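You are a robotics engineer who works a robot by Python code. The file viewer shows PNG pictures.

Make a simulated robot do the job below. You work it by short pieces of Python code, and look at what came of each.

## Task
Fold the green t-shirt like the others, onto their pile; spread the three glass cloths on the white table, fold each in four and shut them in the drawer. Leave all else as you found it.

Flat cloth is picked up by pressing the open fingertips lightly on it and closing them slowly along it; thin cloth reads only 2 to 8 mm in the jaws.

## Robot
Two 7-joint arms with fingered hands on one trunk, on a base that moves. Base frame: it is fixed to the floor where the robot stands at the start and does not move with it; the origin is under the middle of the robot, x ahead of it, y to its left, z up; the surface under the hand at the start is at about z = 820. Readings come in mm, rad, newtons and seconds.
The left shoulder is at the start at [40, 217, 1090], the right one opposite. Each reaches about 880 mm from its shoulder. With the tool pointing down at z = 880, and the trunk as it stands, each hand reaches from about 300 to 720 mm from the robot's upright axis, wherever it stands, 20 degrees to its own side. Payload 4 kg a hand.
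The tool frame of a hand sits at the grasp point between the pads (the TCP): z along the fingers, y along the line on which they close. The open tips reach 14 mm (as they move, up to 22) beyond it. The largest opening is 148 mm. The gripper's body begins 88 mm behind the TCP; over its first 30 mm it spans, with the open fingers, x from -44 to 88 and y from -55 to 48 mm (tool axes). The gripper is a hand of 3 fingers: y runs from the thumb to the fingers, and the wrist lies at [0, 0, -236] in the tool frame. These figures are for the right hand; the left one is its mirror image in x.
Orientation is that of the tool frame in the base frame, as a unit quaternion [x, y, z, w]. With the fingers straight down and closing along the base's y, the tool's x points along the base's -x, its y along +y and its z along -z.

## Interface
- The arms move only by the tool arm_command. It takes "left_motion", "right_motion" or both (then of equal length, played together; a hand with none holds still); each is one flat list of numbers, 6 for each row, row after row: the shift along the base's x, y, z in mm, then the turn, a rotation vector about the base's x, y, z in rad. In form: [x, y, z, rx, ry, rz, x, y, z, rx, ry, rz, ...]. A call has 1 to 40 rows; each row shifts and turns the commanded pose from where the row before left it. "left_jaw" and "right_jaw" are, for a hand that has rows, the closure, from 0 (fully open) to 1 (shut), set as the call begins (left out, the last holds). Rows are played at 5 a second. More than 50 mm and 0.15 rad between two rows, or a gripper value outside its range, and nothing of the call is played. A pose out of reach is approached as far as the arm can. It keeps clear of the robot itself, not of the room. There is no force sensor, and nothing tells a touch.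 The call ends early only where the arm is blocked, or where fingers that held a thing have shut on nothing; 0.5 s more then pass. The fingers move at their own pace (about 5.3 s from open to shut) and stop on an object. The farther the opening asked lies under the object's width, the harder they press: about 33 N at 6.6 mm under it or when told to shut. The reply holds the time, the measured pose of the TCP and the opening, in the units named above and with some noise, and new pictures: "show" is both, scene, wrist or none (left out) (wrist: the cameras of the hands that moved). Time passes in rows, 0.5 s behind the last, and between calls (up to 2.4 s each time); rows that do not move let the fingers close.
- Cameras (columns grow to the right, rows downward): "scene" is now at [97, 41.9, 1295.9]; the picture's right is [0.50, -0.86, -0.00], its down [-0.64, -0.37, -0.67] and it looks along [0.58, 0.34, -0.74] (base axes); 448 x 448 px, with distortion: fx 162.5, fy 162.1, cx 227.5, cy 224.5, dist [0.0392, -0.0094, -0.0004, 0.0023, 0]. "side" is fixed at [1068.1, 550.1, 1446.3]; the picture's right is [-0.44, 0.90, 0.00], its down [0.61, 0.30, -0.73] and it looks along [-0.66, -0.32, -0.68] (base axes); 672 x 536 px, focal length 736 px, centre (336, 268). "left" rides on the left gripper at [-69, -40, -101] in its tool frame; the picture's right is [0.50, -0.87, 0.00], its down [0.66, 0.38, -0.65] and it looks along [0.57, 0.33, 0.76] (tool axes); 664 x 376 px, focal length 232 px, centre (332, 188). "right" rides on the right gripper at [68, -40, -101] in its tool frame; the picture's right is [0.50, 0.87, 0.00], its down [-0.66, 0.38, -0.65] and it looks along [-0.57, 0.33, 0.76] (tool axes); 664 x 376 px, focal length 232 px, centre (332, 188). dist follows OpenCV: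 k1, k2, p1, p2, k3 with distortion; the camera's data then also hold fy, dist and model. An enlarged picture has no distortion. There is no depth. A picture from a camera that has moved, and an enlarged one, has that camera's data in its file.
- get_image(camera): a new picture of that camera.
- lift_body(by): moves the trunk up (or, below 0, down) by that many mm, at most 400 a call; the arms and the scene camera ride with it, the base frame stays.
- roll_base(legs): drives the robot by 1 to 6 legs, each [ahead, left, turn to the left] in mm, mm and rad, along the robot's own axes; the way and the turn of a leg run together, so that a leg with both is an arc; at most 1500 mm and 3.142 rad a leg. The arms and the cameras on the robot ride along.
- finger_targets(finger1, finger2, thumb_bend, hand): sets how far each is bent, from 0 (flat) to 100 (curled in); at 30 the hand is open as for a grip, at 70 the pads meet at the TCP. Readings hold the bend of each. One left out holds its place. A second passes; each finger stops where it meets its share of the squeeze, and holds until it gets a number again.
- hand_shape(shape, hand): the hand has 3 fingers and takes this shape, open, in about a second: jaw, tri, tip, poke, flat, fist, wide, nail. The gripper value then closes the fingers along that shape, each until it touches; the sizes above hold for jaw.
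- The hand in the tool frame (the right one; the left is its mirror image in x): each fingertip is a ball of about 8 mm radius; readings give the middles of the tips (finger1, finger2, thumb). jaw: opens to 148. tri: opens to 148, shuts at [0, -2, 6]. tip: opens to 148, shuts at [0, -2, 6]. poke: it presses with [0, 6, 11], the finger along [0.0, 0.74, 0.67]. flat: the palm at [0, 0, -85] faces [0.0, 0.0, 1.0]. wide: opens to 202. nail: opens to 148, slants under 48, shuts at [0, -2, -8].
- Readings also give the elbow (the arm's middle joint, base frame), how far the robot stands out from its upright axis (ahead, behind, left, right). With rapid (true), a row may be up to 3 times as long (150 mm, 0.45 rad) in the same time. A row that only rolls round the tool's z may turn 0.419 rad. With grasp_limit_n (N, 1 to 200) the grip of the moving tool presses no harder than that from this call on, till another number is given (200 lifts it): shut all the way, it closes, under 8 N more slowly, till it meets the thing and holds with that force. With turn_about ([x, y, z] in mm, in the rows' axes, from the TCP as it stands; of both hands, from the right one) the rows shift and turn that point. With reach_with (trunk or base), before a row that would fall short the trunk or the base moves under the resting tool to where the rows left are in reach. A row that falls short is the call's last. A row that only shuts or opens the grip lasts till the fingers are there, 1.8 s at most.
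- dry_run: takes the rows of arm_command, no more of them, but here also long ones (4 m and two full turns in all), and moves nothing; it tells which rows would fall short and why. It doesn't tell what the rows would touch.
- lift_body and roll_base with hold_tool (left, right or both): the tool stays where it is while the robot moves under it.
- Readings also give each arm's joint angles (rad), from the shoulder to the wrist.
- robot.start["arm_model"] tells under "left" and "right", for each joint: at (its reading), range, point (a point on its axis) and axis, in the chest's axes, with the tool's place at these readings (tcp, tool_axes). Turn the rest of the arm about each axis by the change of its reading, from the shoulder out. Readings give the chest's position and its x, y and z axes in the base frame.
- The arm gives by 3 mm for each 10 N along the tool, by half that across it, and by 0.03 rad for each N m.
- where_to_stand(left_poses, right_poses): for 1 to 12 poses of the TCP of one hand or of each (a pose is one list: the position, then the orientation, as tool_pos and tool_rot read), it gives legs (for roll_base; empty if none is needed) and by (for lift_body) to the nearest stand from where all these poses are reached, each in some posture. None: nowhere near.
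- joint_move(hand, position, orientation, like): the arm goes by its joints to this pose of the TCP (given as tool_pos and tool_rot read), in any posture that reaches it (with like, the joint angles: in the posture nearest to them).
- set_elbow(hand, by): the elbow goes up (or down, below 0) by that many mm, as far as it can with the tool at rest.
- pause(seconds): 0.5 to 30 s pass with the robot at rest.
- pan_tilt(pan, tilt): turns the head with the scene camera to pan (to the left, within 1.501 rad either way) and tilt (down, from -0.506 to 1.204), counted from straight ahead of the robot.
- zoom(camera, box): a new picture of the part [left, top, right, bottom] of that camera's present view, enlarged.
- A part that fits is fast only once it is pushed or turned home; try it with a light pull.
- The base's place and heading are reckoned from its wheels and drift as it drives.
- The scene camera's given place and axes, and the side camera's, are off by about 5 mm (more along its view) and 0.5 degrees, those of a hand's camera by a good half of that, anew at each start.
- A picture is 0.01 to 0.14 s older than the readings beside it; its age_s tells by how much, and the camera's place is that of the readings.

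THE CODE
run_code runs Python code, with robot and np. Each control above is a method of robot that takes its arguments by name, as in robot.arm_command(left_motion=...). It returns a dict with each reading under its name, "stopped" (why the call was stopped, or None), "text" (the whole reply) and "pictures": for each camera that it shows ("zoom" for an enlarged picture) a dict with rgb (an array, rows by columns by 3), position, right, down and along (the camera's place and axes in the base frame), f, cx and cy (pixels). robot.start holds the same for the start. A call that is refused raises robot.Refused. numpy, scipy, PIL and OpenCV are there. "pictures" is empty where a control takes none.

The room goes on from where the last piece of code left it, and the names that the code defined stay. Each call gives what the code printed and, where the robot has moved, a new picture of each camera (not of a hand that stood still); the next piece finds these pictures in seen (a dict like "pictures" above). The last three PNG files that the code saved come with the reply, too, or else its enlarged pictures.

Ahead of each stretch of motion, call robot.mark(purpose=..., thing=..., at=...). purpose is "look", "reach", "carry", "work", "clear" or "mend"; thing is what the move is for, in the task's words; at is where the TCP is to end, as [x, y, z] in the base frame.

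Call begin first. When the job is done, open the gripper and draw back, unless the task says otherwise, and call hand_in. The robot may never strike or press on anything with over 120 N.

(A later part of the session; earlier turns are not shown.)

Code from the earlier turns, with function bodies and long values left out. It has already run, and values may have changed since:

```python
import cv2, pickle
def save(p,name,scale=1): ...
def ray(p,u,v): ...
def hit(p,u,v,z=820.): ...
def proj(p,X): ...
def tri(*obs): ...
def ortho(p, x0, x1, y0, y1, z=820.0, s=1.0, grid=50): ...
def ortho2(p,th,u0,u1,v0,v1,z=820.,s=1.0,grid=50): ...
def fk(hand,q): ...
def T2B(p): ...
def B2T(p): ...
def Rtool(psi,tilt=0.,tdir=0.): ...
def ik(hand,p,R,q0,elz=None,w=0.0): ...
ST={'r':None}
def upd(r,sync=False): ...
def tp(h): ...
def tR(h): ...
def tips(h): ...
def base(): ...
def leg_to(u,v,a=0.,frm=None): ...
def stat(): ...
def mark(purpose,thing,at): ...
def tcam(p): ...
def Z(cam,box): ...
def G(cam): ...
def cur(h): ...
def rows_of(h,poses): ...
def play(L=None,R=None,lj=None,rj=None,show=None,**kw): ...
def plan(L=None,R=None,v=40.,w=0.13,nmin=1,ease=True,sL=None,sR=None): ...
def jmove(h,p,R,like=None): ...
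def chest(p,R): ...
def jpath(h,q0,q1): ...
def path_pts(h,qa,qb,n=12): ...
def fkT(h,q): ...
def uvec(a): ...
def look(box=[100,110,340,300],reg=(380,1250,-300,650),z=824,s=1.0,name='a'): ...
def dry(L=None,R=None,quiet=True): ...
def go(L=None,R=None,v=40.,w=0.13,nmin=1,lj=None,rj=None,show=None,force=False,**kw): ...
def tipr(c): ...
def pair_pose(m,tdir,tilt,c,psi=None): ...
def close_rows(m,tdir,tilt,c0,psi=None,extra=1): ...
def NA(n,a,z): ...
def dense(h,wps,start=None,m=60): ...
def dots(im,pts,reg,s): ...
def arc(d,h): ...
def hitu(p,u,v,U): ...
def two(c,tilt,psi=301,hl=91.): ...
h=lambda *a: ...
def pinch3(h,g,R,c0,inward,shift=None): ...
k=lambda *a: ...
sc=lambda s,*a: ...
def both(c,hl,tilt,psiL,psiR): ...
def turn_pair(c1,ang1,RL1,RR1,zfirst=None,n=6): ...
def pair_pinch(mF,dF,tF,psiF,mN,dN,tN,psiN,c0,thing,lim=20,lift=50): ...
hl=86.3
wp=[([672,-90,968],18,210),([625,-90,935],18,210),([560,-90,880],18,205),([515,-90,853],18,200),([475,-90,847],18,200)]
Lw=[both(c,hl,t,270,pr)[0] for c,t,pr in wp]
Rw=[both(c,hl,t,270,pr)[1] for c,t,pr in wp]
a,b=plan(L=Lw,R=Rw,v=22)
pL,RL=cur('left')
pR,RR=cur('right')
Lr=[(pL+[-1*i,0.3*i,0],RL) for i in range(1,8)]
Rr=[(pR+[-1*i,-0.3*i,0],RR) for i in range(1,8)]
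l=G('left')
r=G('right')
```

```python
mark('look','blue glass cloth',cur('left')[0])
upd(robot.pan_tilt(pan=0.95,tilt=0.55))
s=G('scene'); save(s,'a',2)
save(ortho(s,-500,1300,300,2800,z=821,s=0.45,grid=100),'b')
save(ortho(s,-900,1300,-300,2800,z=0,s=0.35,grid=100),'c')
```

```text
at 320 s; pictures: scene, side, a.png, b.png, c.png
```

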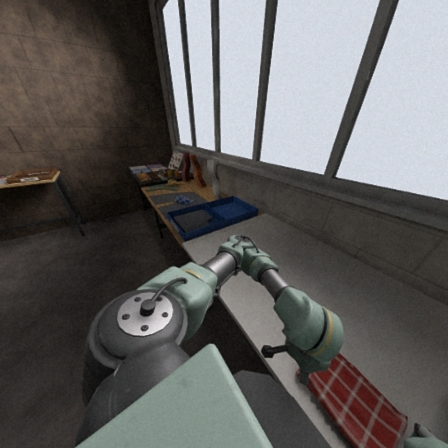

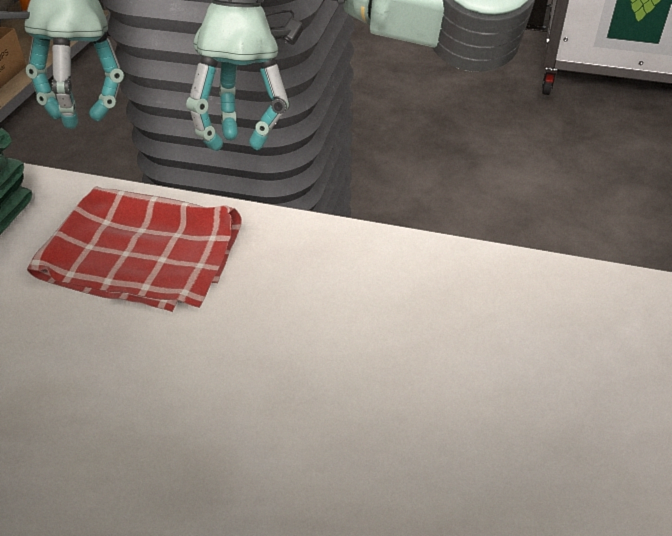

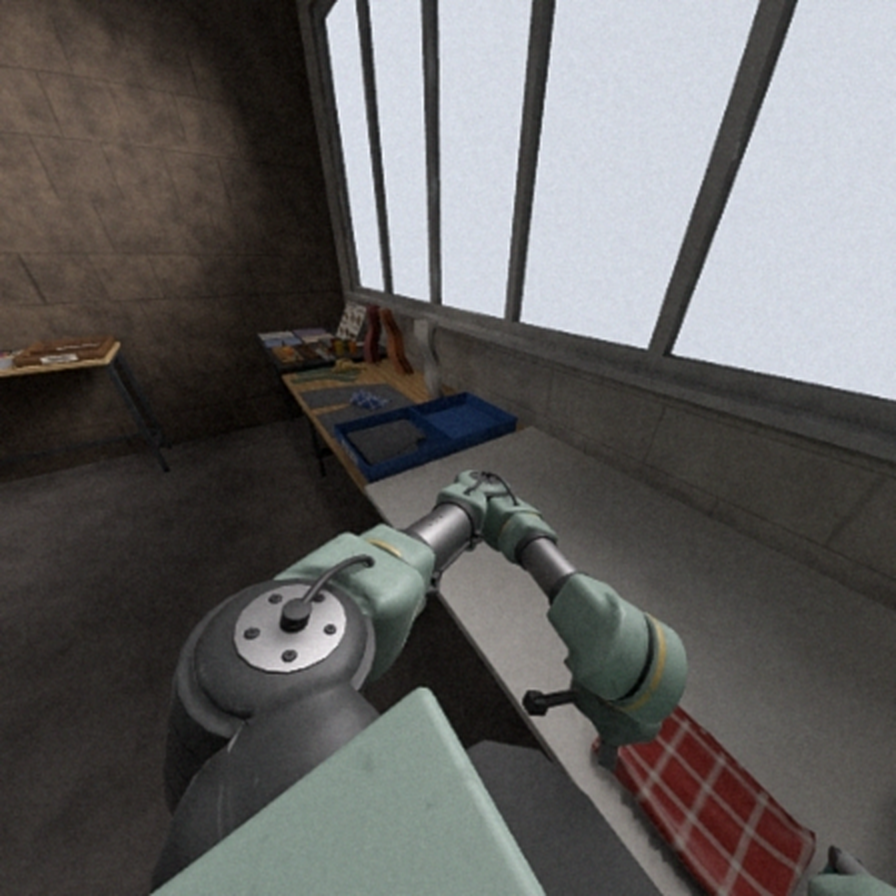

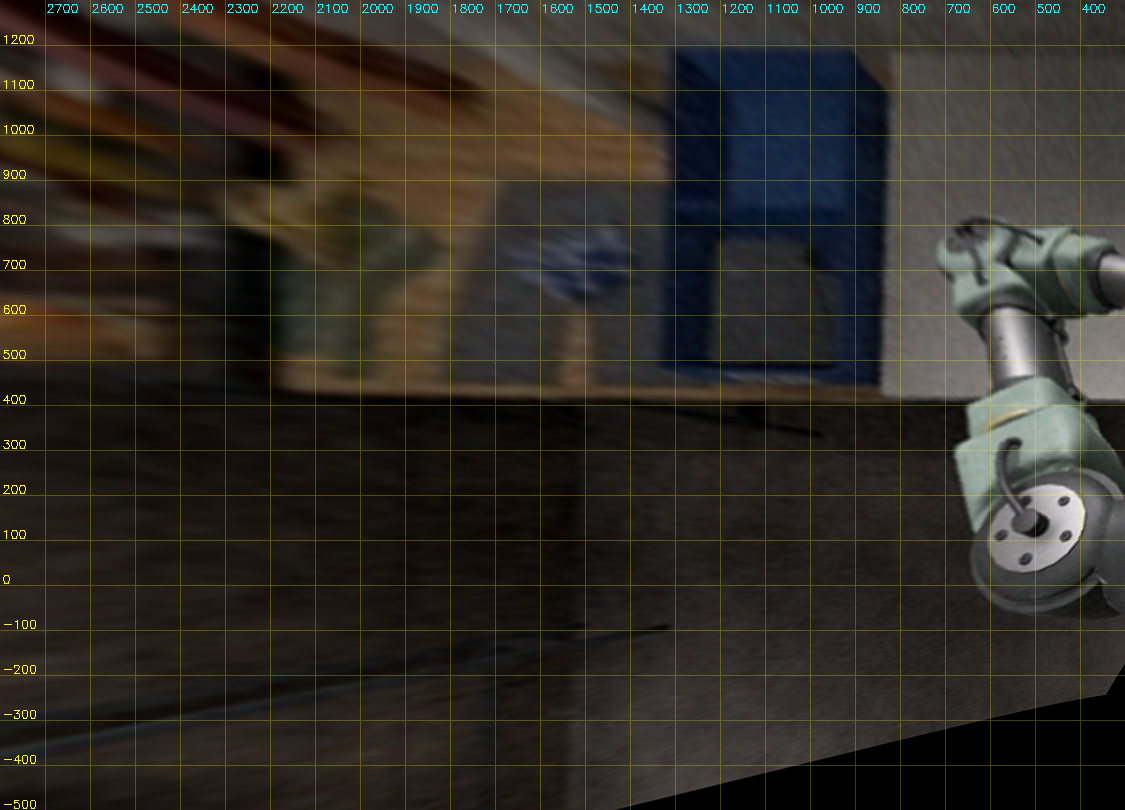

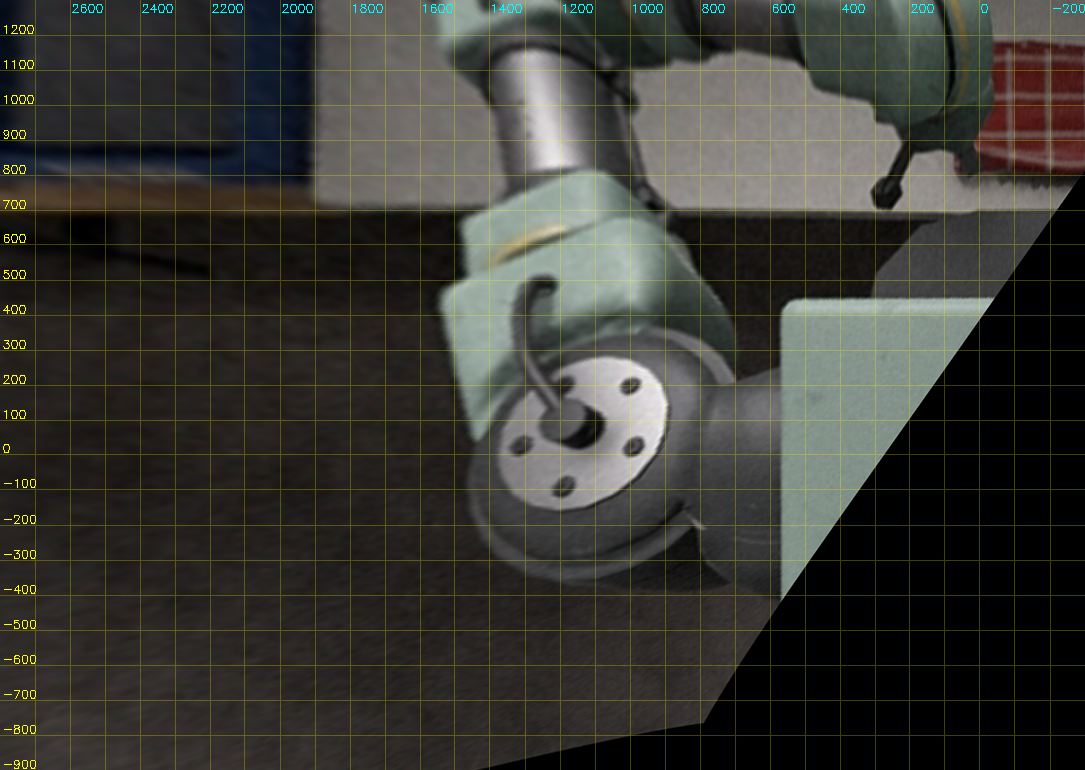

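```python
mark('reach','blue glass cloth',[457,1500,957])
b0=base(); l1=leg_to(95,700,0); l2=leg_to(100,1530,0,frm=[95,700,0])
r=upd(robot.roll_base(legs=[l1,l2]),True); stat(); print(r['stopped'])
upd(robot.pan_tilt(pan=0.0,tilt=0.85))
s=G('scene'); save(s,'a',2)
save(ortho(s,300,1250,800,2400,z=821,s=0.7,grid=100),'b')
```

```text
t 329.3 stopped None base [  93.33 1504.1    -0.  ] chest 1253.3
left tcp [ 452.61 1617.18  956.7 ] cmd [ 452.61 1617.18  956.7 ] open 38.2 bend [60.0, 59.0, 59.0] q [1.182, 0.555, -1.452, 2.501, 1.874, -2.377, 1.138]
right tcp [ 450.15 1405.54  957.8 ] cmd [ 450.15 1405.54  957.8 ] open 38.5 bend [60.0, 60.0, 60.0] q [1.805, 0.344, -2.159, 2.484, -2.567, 1.52, 1.459]
None
at 331 s; pictures: scene, right, left, side, a.png, b.png
```

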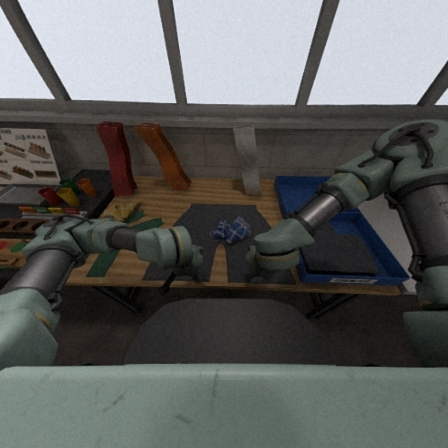

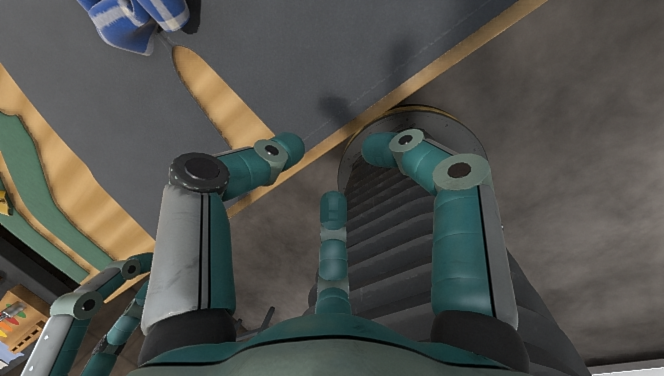

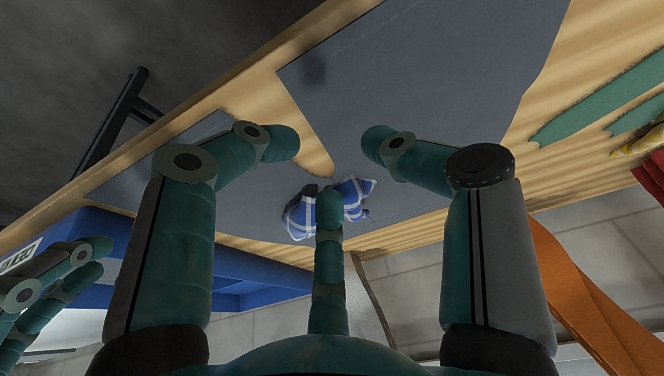

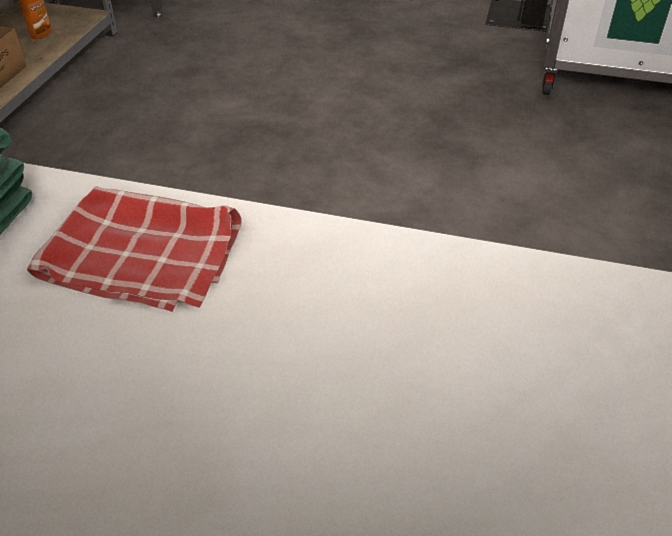

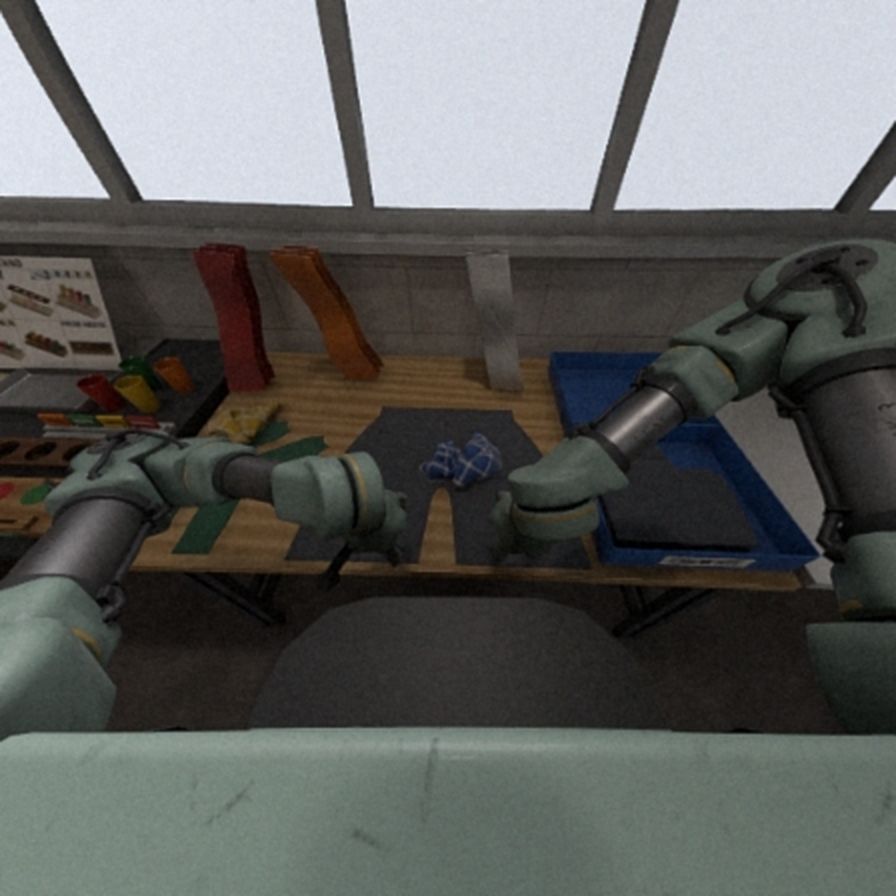

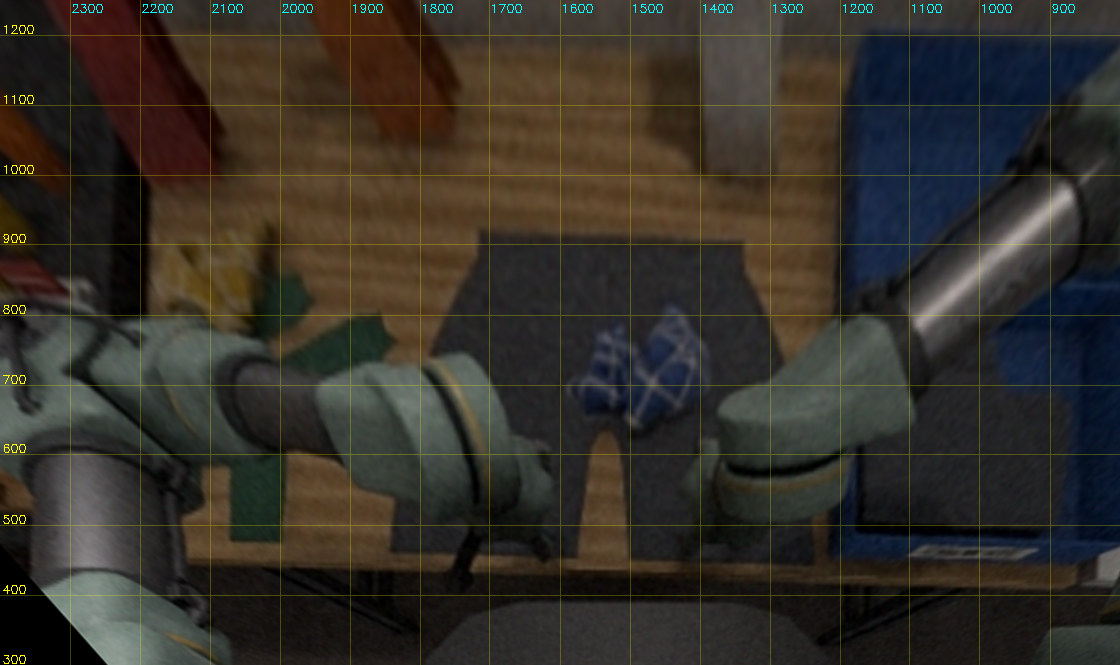

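```python
zs=Z('scene',[196,200,266,260]); zl=Z('left',[255,140,405,270]); zr=Z('right',[50,0,230,100])
save(zs,'a',1.5); save(zl,'b',1.5); save(zr,'c',1.5)
print(zs['rgb'].shape,zl['rgb'].shape,zr['rgb'].shape)
```

```text
(448, 448, 3) (376, 664, 3) (376, 664, 3)
at 331 s; pictures: a.png, b.png, c.png
```

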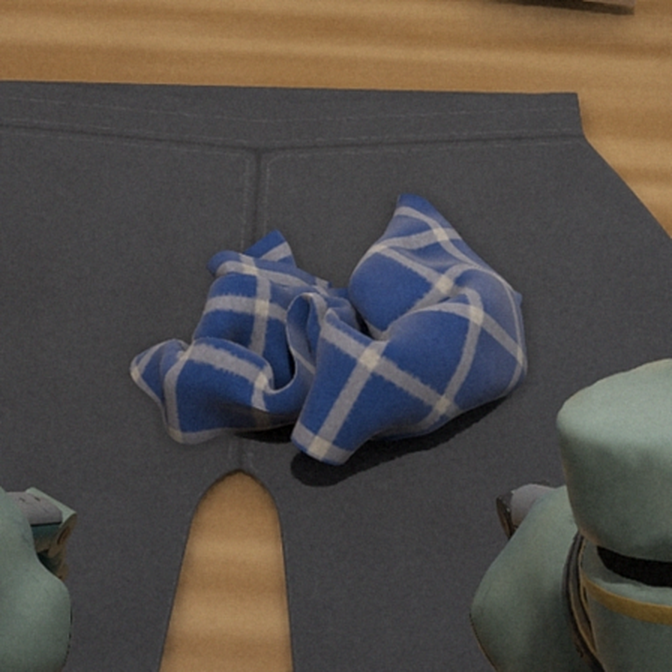

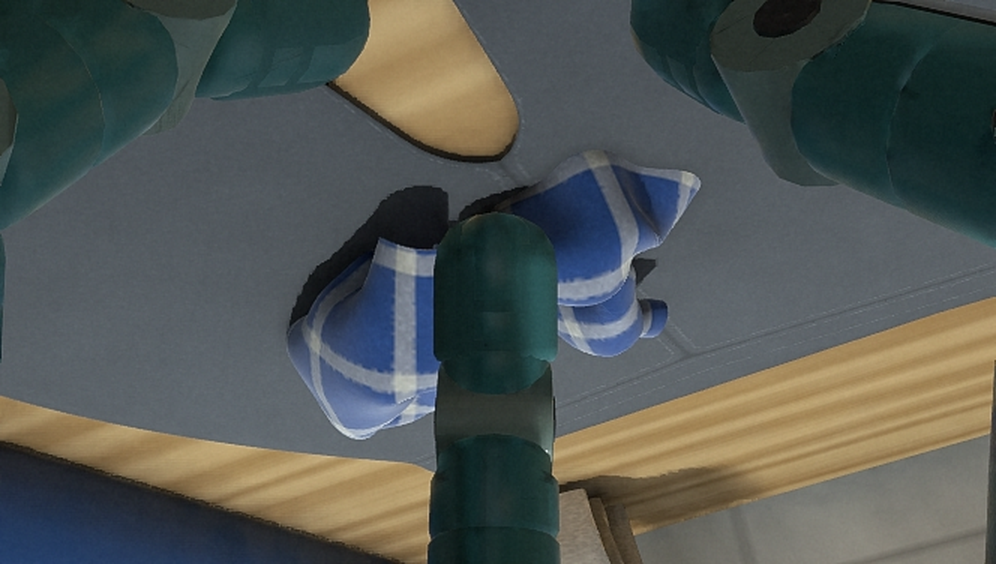

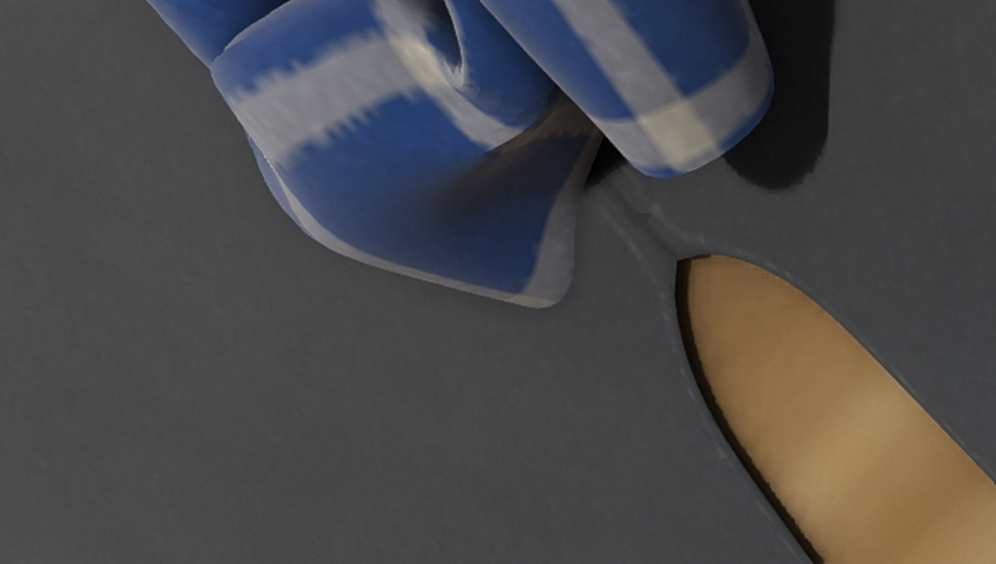

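```python
def T(*o): 
    X,e=tri(*[(p,x/1.5,y/1.5) for p,x,y in o]); return X.round(1),e
print('lobe end',T((zs,322,447),(zl,405,262),(zr,680,135)))
print('cross',T((zs,371,355),(zl,405,385)))
print('cross2',T((zs,441,405),(zl,315,340)))
print('left tip',T((zs,135,372),(zl,692,180)))
print('front left',T((zs,178,437),(zl,597,157),(zr,535,298)))
print('crotch',T((zs,241,470),(zl,503,160),(zr,682,258)))
print('cross3',T((zs,262,385),(zr,425,60)))
save(Z('scene',[208,215,248,250]),'a',2)
save(Z('left',[290,170,350,220]),'b',1.5)
save(Z('scene',[95,190,155,240]),'c',2)
```

```text
lobe end (array([ 637.8, 1492.3,  835.3]), [1.9, 1.6, 2.1])
cross (array([ 665.2, 1470.5,  871.6]), [0.6, 0.6])
cross2 (array([ 657.1, 1435.5,  842.2]), [0.8, 0.8])
left tip (array([ 703.1, 1591.8,  810.8]), [0.5, 0.5])
front left (array([ 668.1, 1565.6,  802.8]), [2.2, 3.1, 2.9])
crotch (array([ 651. , 1533. ,  798.3]), [2.2, 2.9, 2.6])
cross3 (array([ 680.9, 1524.1,  829.1]), [0.5, 0.5])
at 331 s; pictures: a.png, b.png, c.png
```

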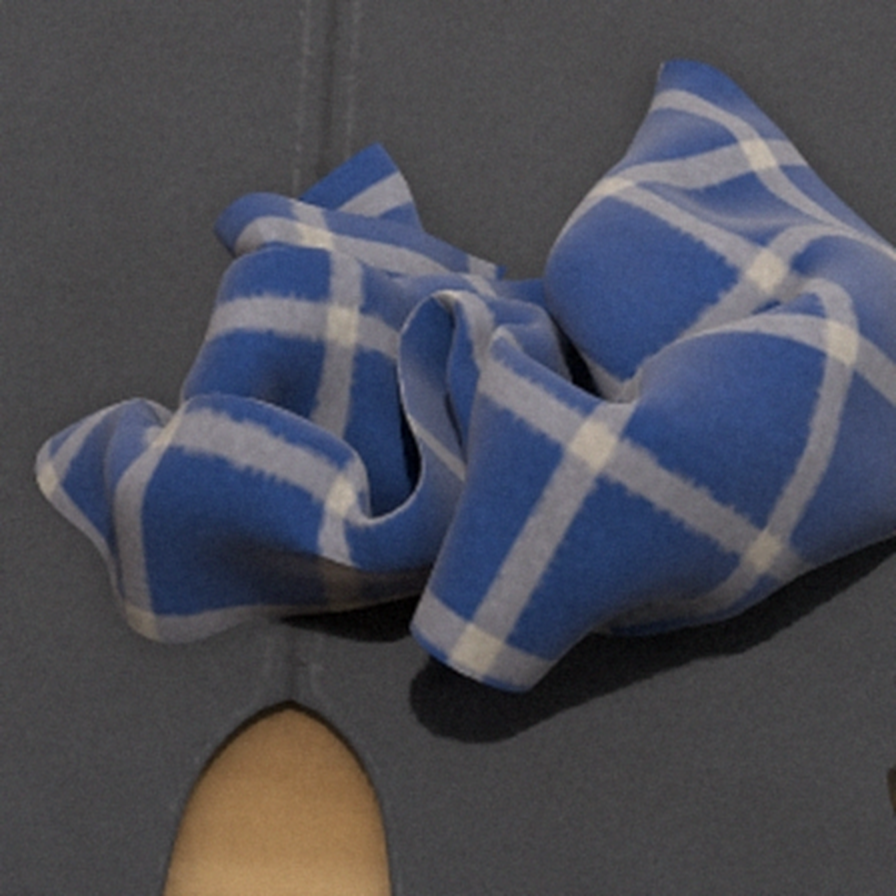

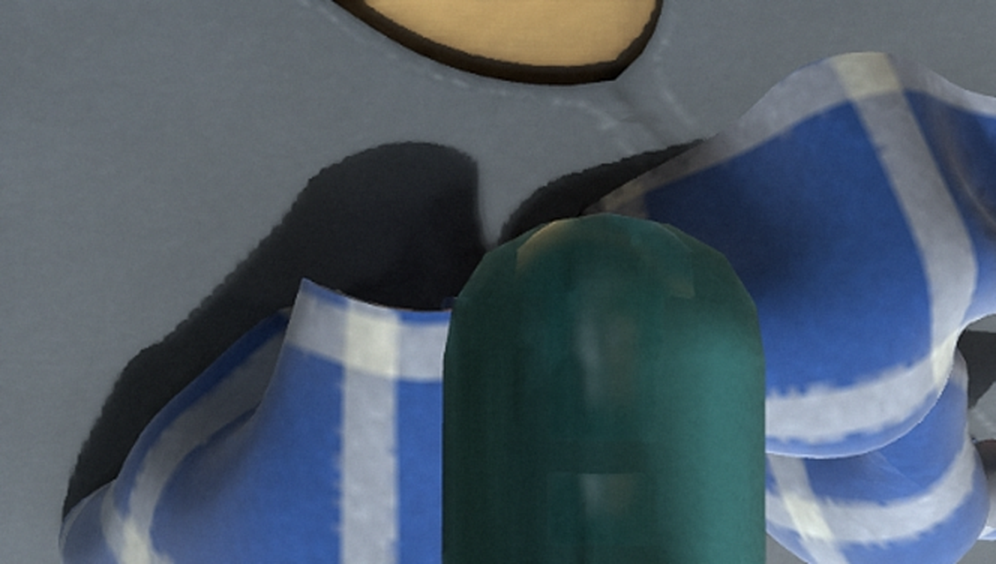

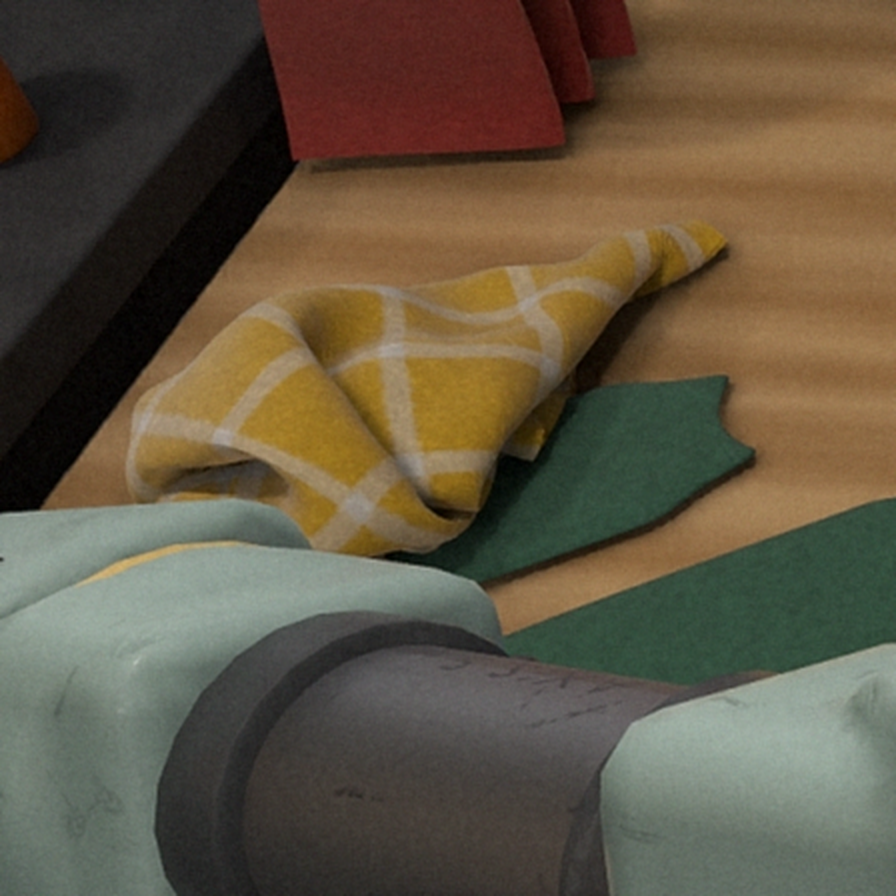

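```python
gB=np.array([654,1479,838.]); RB=Rtool(198)
mark('reach','blue glass cloth',gB)
go(R=[([610,1465,945],Rtool(198,5,0)),(gB+[0,0,68],RB)],v=38,rj=0.6); stat()
zr=Z('right',[200,20,460,220]); r=G('right')
def marks(p,pts,s=1.5,col=(255,0,0)):
    im=cv2.resize(np.ascontiguousarray(p['rgb']),None,fx=s,fy=s,interpolation=cv2.INTER_CUBIC)
    for X in pts:
        uv,_=proj(p,np.array(X,float)); cv2.circle(im,(int(uv[0]*s),int(uv[1]*s)),5,col,2)
    return im
pts=[gB+[0,0,-6]+uvec(a)*tipr(0.6) for a in (18,138,258)]+[gB+[0,0,-6]]
save(marks(zr,pts+[[637.8,1492.3,835.3],[665.2,1470.5,871.6]]),'a'); save(marks(zs,pts),'b')
save(marks(Z('left',[255,140,405,270]),pts),'c')
```

```text
t 334.0 stopped None base [  93.41 1503.99   -0.  ] chest 1253.4
left tcp [ 452.48 1618.53  956.4 ] cmd [ 452.61 1617.18  956.7 ] open 38.2 bend [60.0, 59.0, 59.0] q [1.183, 0.555, -1.454, 2.505, 1.876, -2.377, 1.141]
right tcp [ 654.07 1479.65  905.9 ] cmd [ 654. 1479.  906.] open 58.9 bend [54.0, 54.0, 54.0] q [1.607, 0.117, -2.042, 1.232, -1.754, 1.353, 0.368]
at 334 s; pictures: scene, right, side, a.png, b.png, c.png
```

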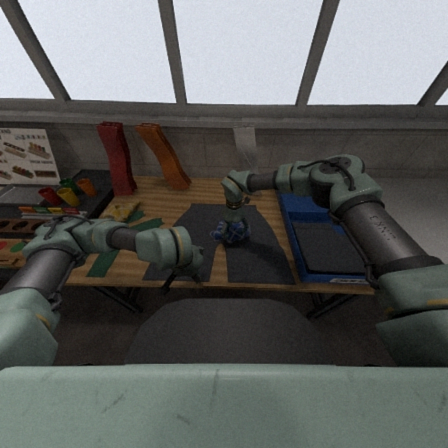

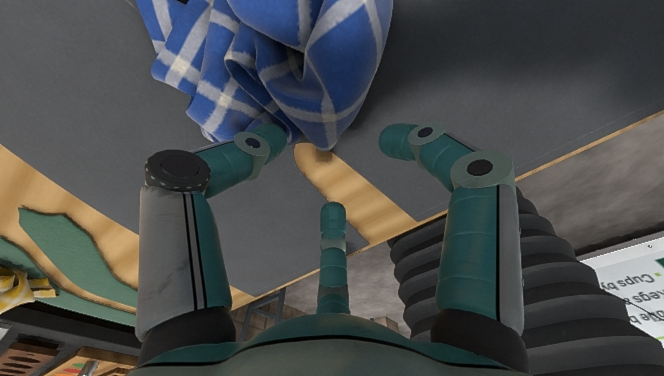

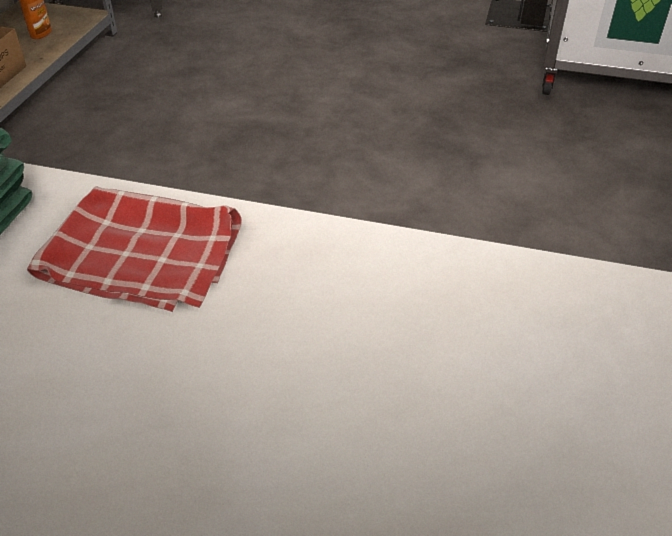

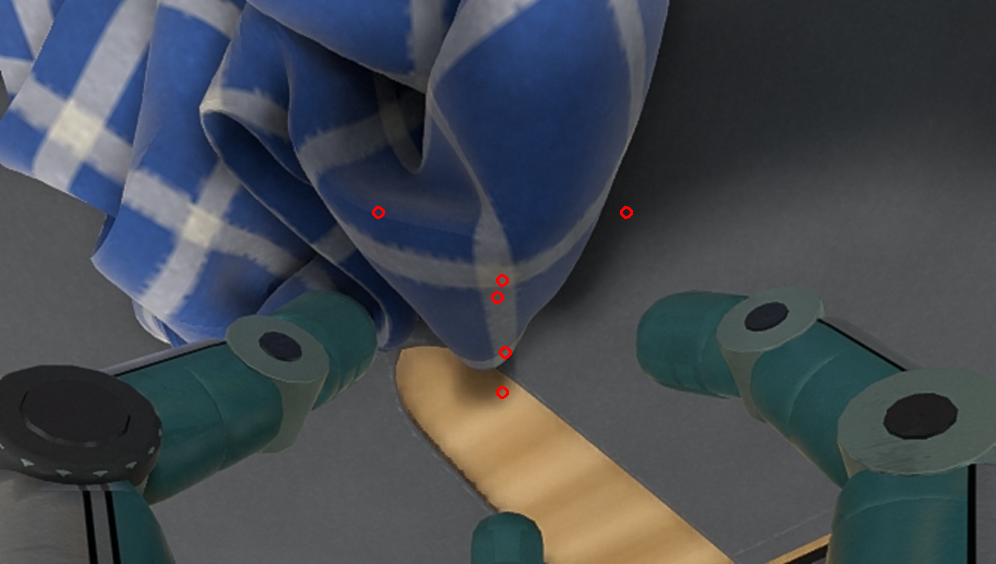

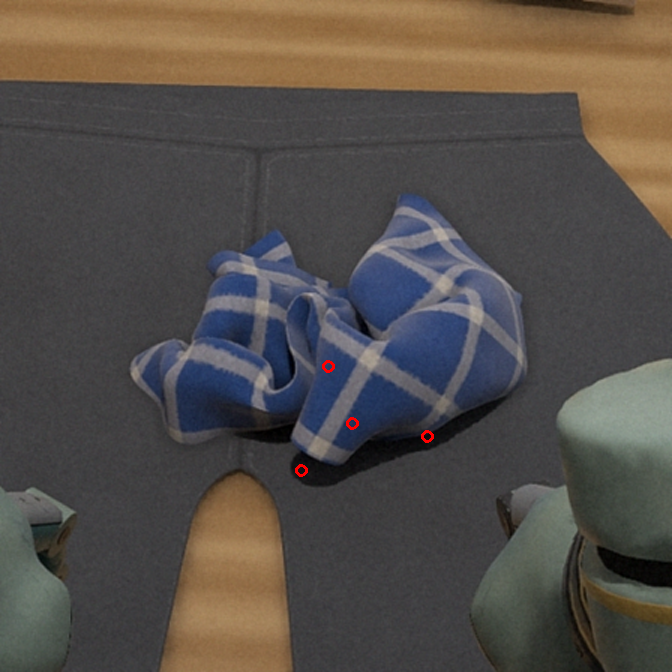

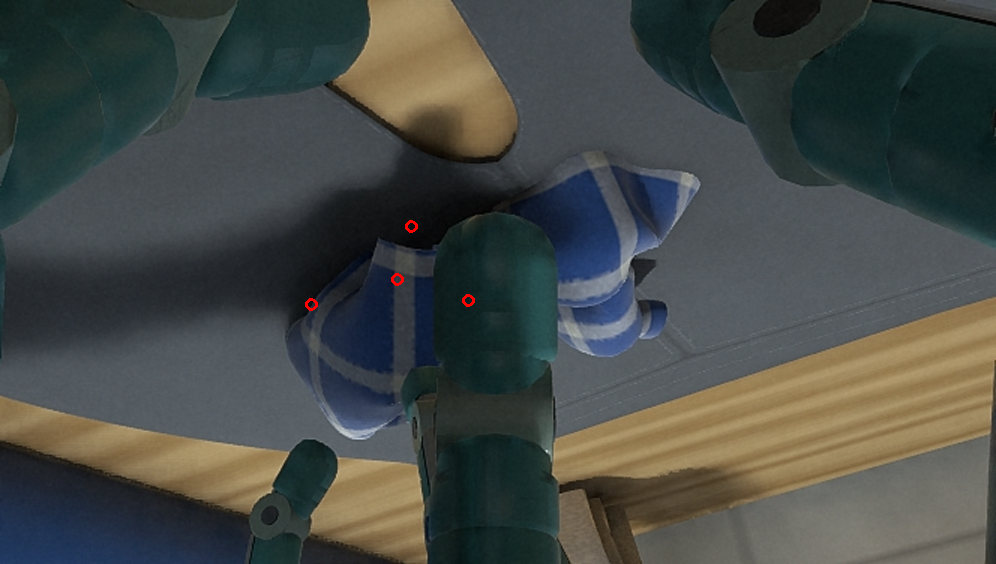

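```python
gB=np.array([655,1483,838.])
go(R=[gB],v=20)
mark('work','blue glass cloth (pinch)',gB)
play(None,[(gB,RB)]*11,rj=1,grasp_limit_n=20); stat()
save(G('right'),'a',1.5)
mark('carry','blue glass cloth',gB+[0,0,60])
go(R=[gB+[5,0,60]],v=15); stat()
save(G('right'),'b',1.5); save(Z('scene',[186,180,276,260]),'c',1.5)
```

```text
t 340.2 stopped None base [  93.41 1503.99   -0.  ] chest 1253.4
left tcp [ 452.5  1618.63  956.5 ] cmd [ 452.61 1617.18  956.7 ] open 38.2 bend [60.0, 59.0, 59.0] q [1.183, 0.555, -1.454, 2.505, 1.876, -2.377, 1.141]
right tcp [ 654.61 1483.31  837.8 ] cmd [ 655. 1483.  838.] open 0.0 bend [67.0, 70.0, 70.0] q [1.471, 0.07, -2.065, 1.103, -1.785, 1.272, 0.358]
t 341.8 stopped None base [  93.41 1503.99   -0.  ] chest 1253.4
left tcp [ 452.5  1618.63  956.5 ] cmd [ 452.61 1617.18  956.7 ] open 38.2 bend [60.0, 59.0, 59.0] q [1.183, 0.555, -1.454, 2.505, 1.876, -2.377, 1.141]
right tcp [ 659.83 1483.89  897.  ] cmd [ 660. 1483.  898.] open 0.0 bend [67.0, 70.0, 70.0] q [1.583, 0.094, -2.042, 1.176, -1.752, 1.351, 0.34]
at 342 s; pictures: scene, right, side, a.png, b.png, c.png
```

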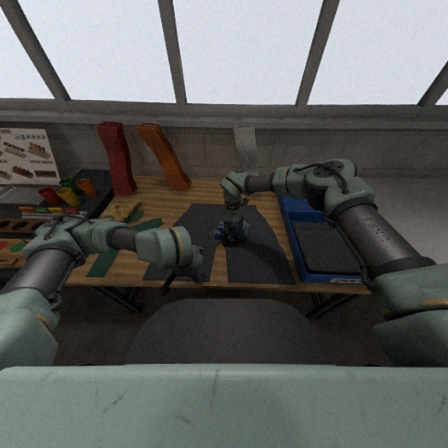

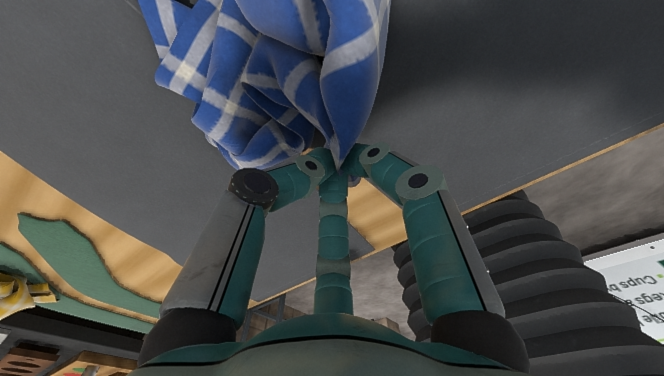

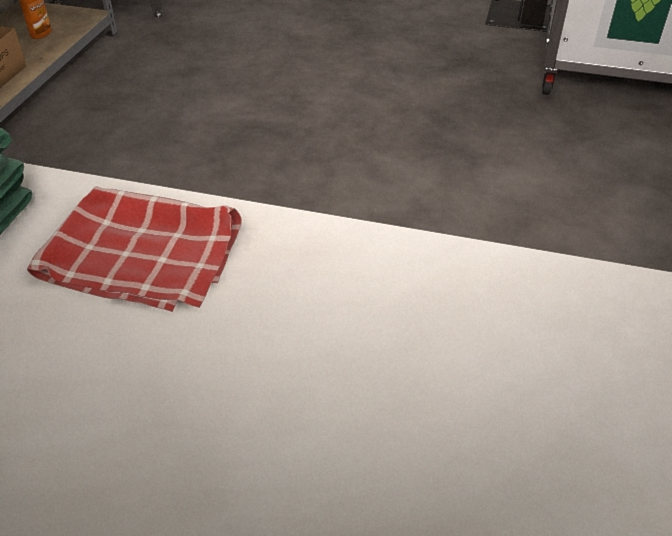

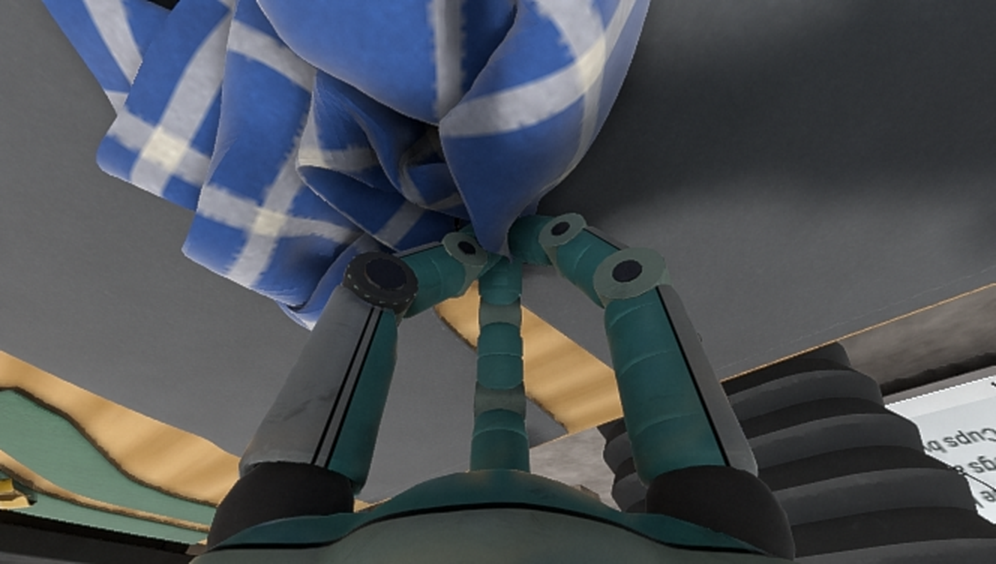

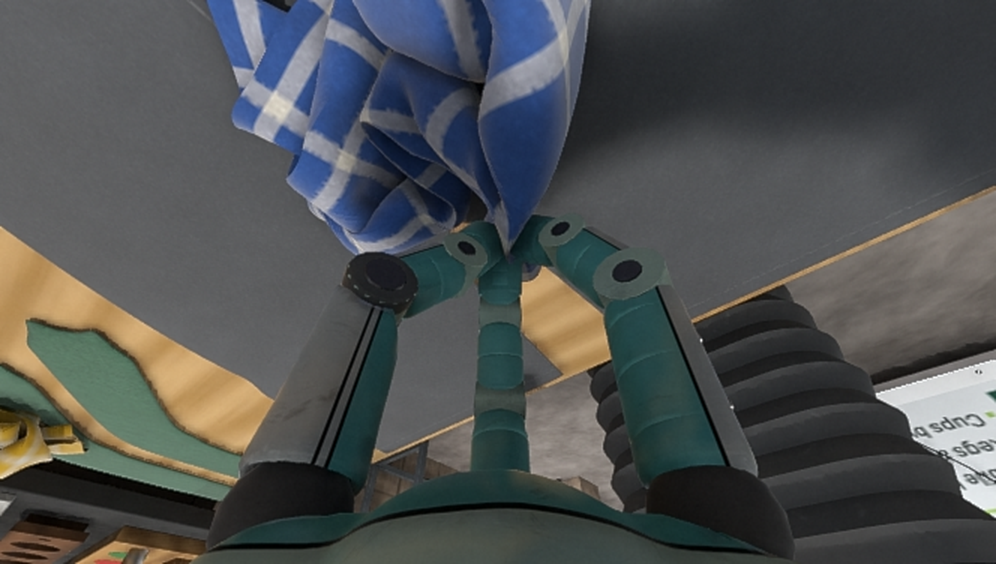

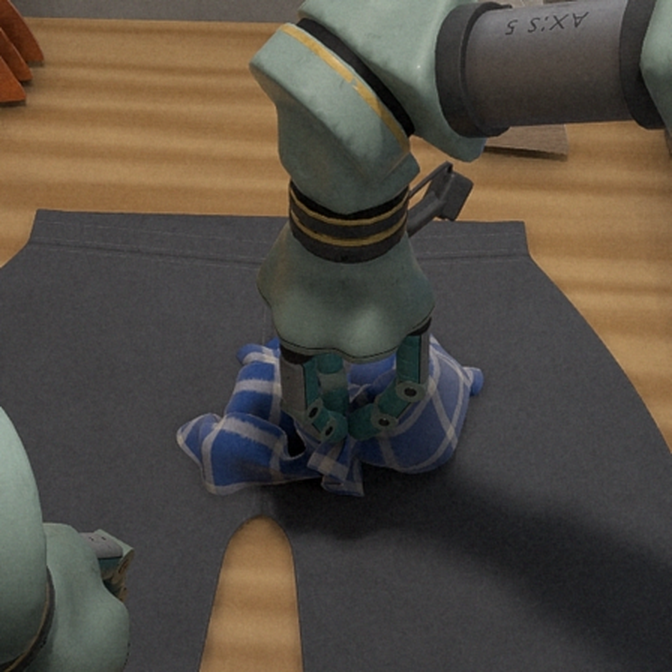

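```python
mark('carry','blue glass cloth',[650,1470,1260])
go(R=[([685,1488,1000],Rtool(198,8,20)),([685,1485,1130],Rtool(198,18,20)),([650,1470,1260],Rtool(198,25,20))],v=28); stat()
save(G('right'),'b',1.5); save(Z('scene',[160,110,320,290]),'c',1.8); save(G('left'),'a',1.5)
```

```text
t 345.7 stopped None base [  93.41 1503.99   -0.  ] chest 1253.4
left tcp [ 452.71 1618.18  956.4 ] cmd [ 452.61 1617.18  956.7 ] open 38.2 bend [60.0, 59.0, 59.0] q [1.182, 0.555, -1.452, 2.501, 1.874, -2.377, 1.138]
right tcp [ 650.67 1469.93 1259.3 ] cmd [ 650. 1470. 1260.] open 0.0 bend [67.0, 70.0, 70.0] q [2.218, 0.346, -1.819, 1.592, -1.737, 1.508, 0.464]
at 347 s; pictures: scene, right, side, b.png, c.png, a.png
```

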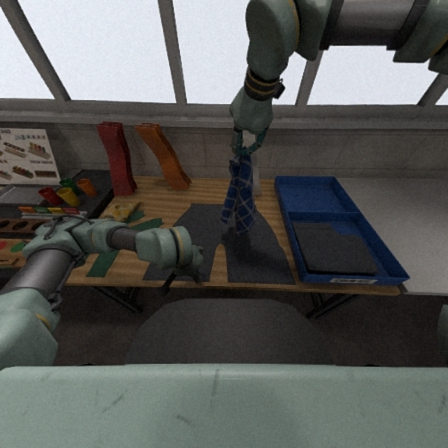

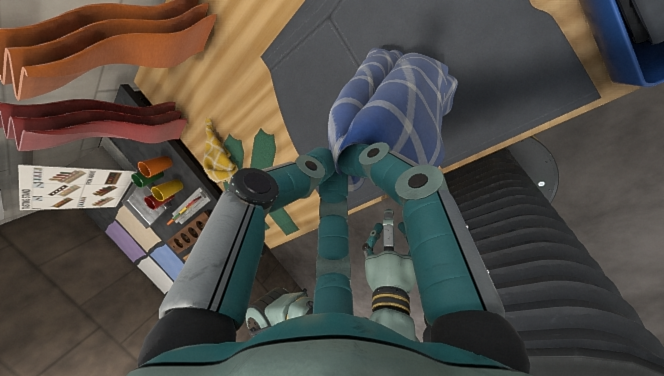

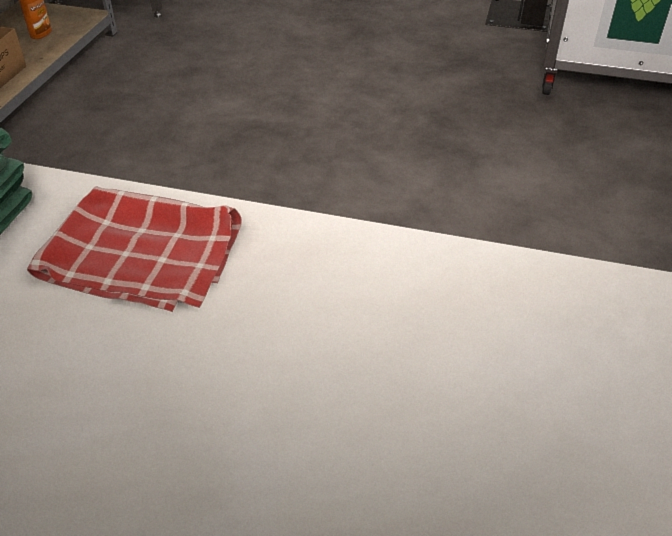

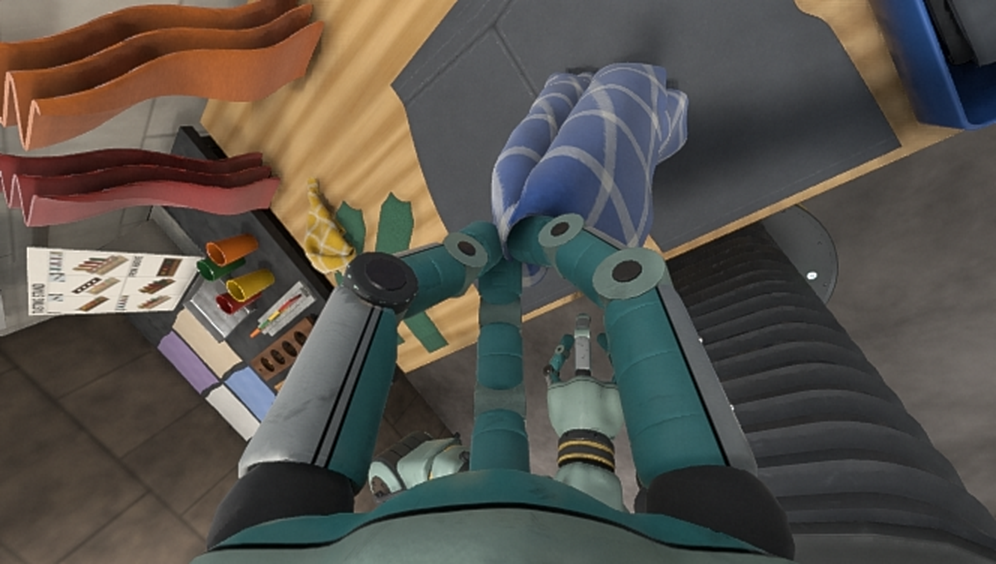

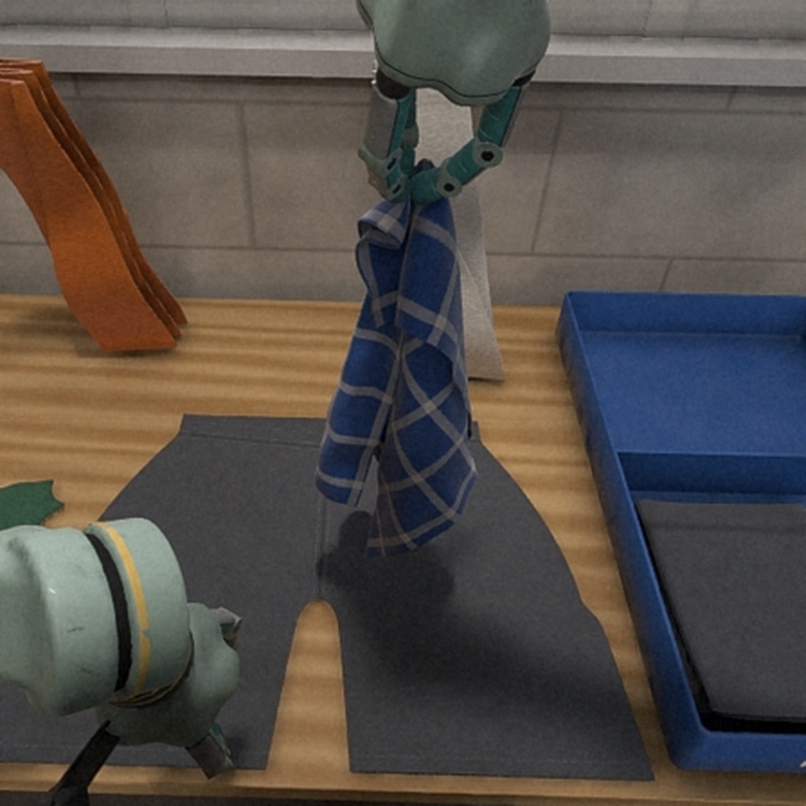

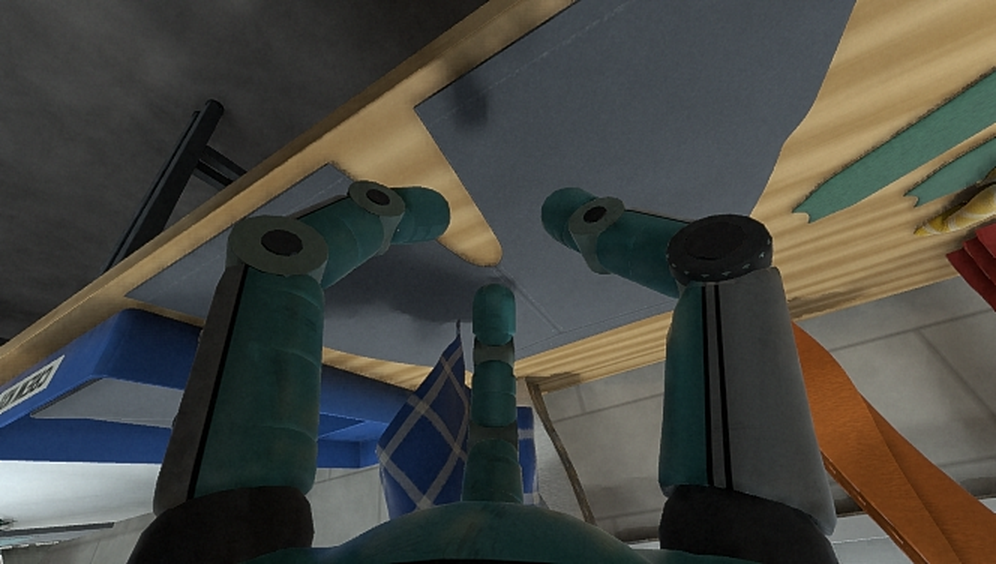

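```python
print(B2T(ST['r']['left_elbow']),B2T(ST['r']['right_elbow']), {k:v for k,v in ST['r'].items() if 'out' in k or 'stands' in k})
ys=Z('scene',[100,188,152,240]); yr=Z('right',[170,100,290,200]); yl=Z('left',[584,90,664,190])
save(ys,'a',2); save(yr,'b',1.5); save(yl,'c',1.5)
```

```text
[ 436.15 1886.95 1134.  ] [ 418.25 1190.59 1462.  ] {"right joints allow a turn about the tool's z of": [2.618, -3.316], 'stands out': [590.0, 280.0, 450.0, 380.0]}
at 349 s; pictures: a.png, b.png, c.png
```

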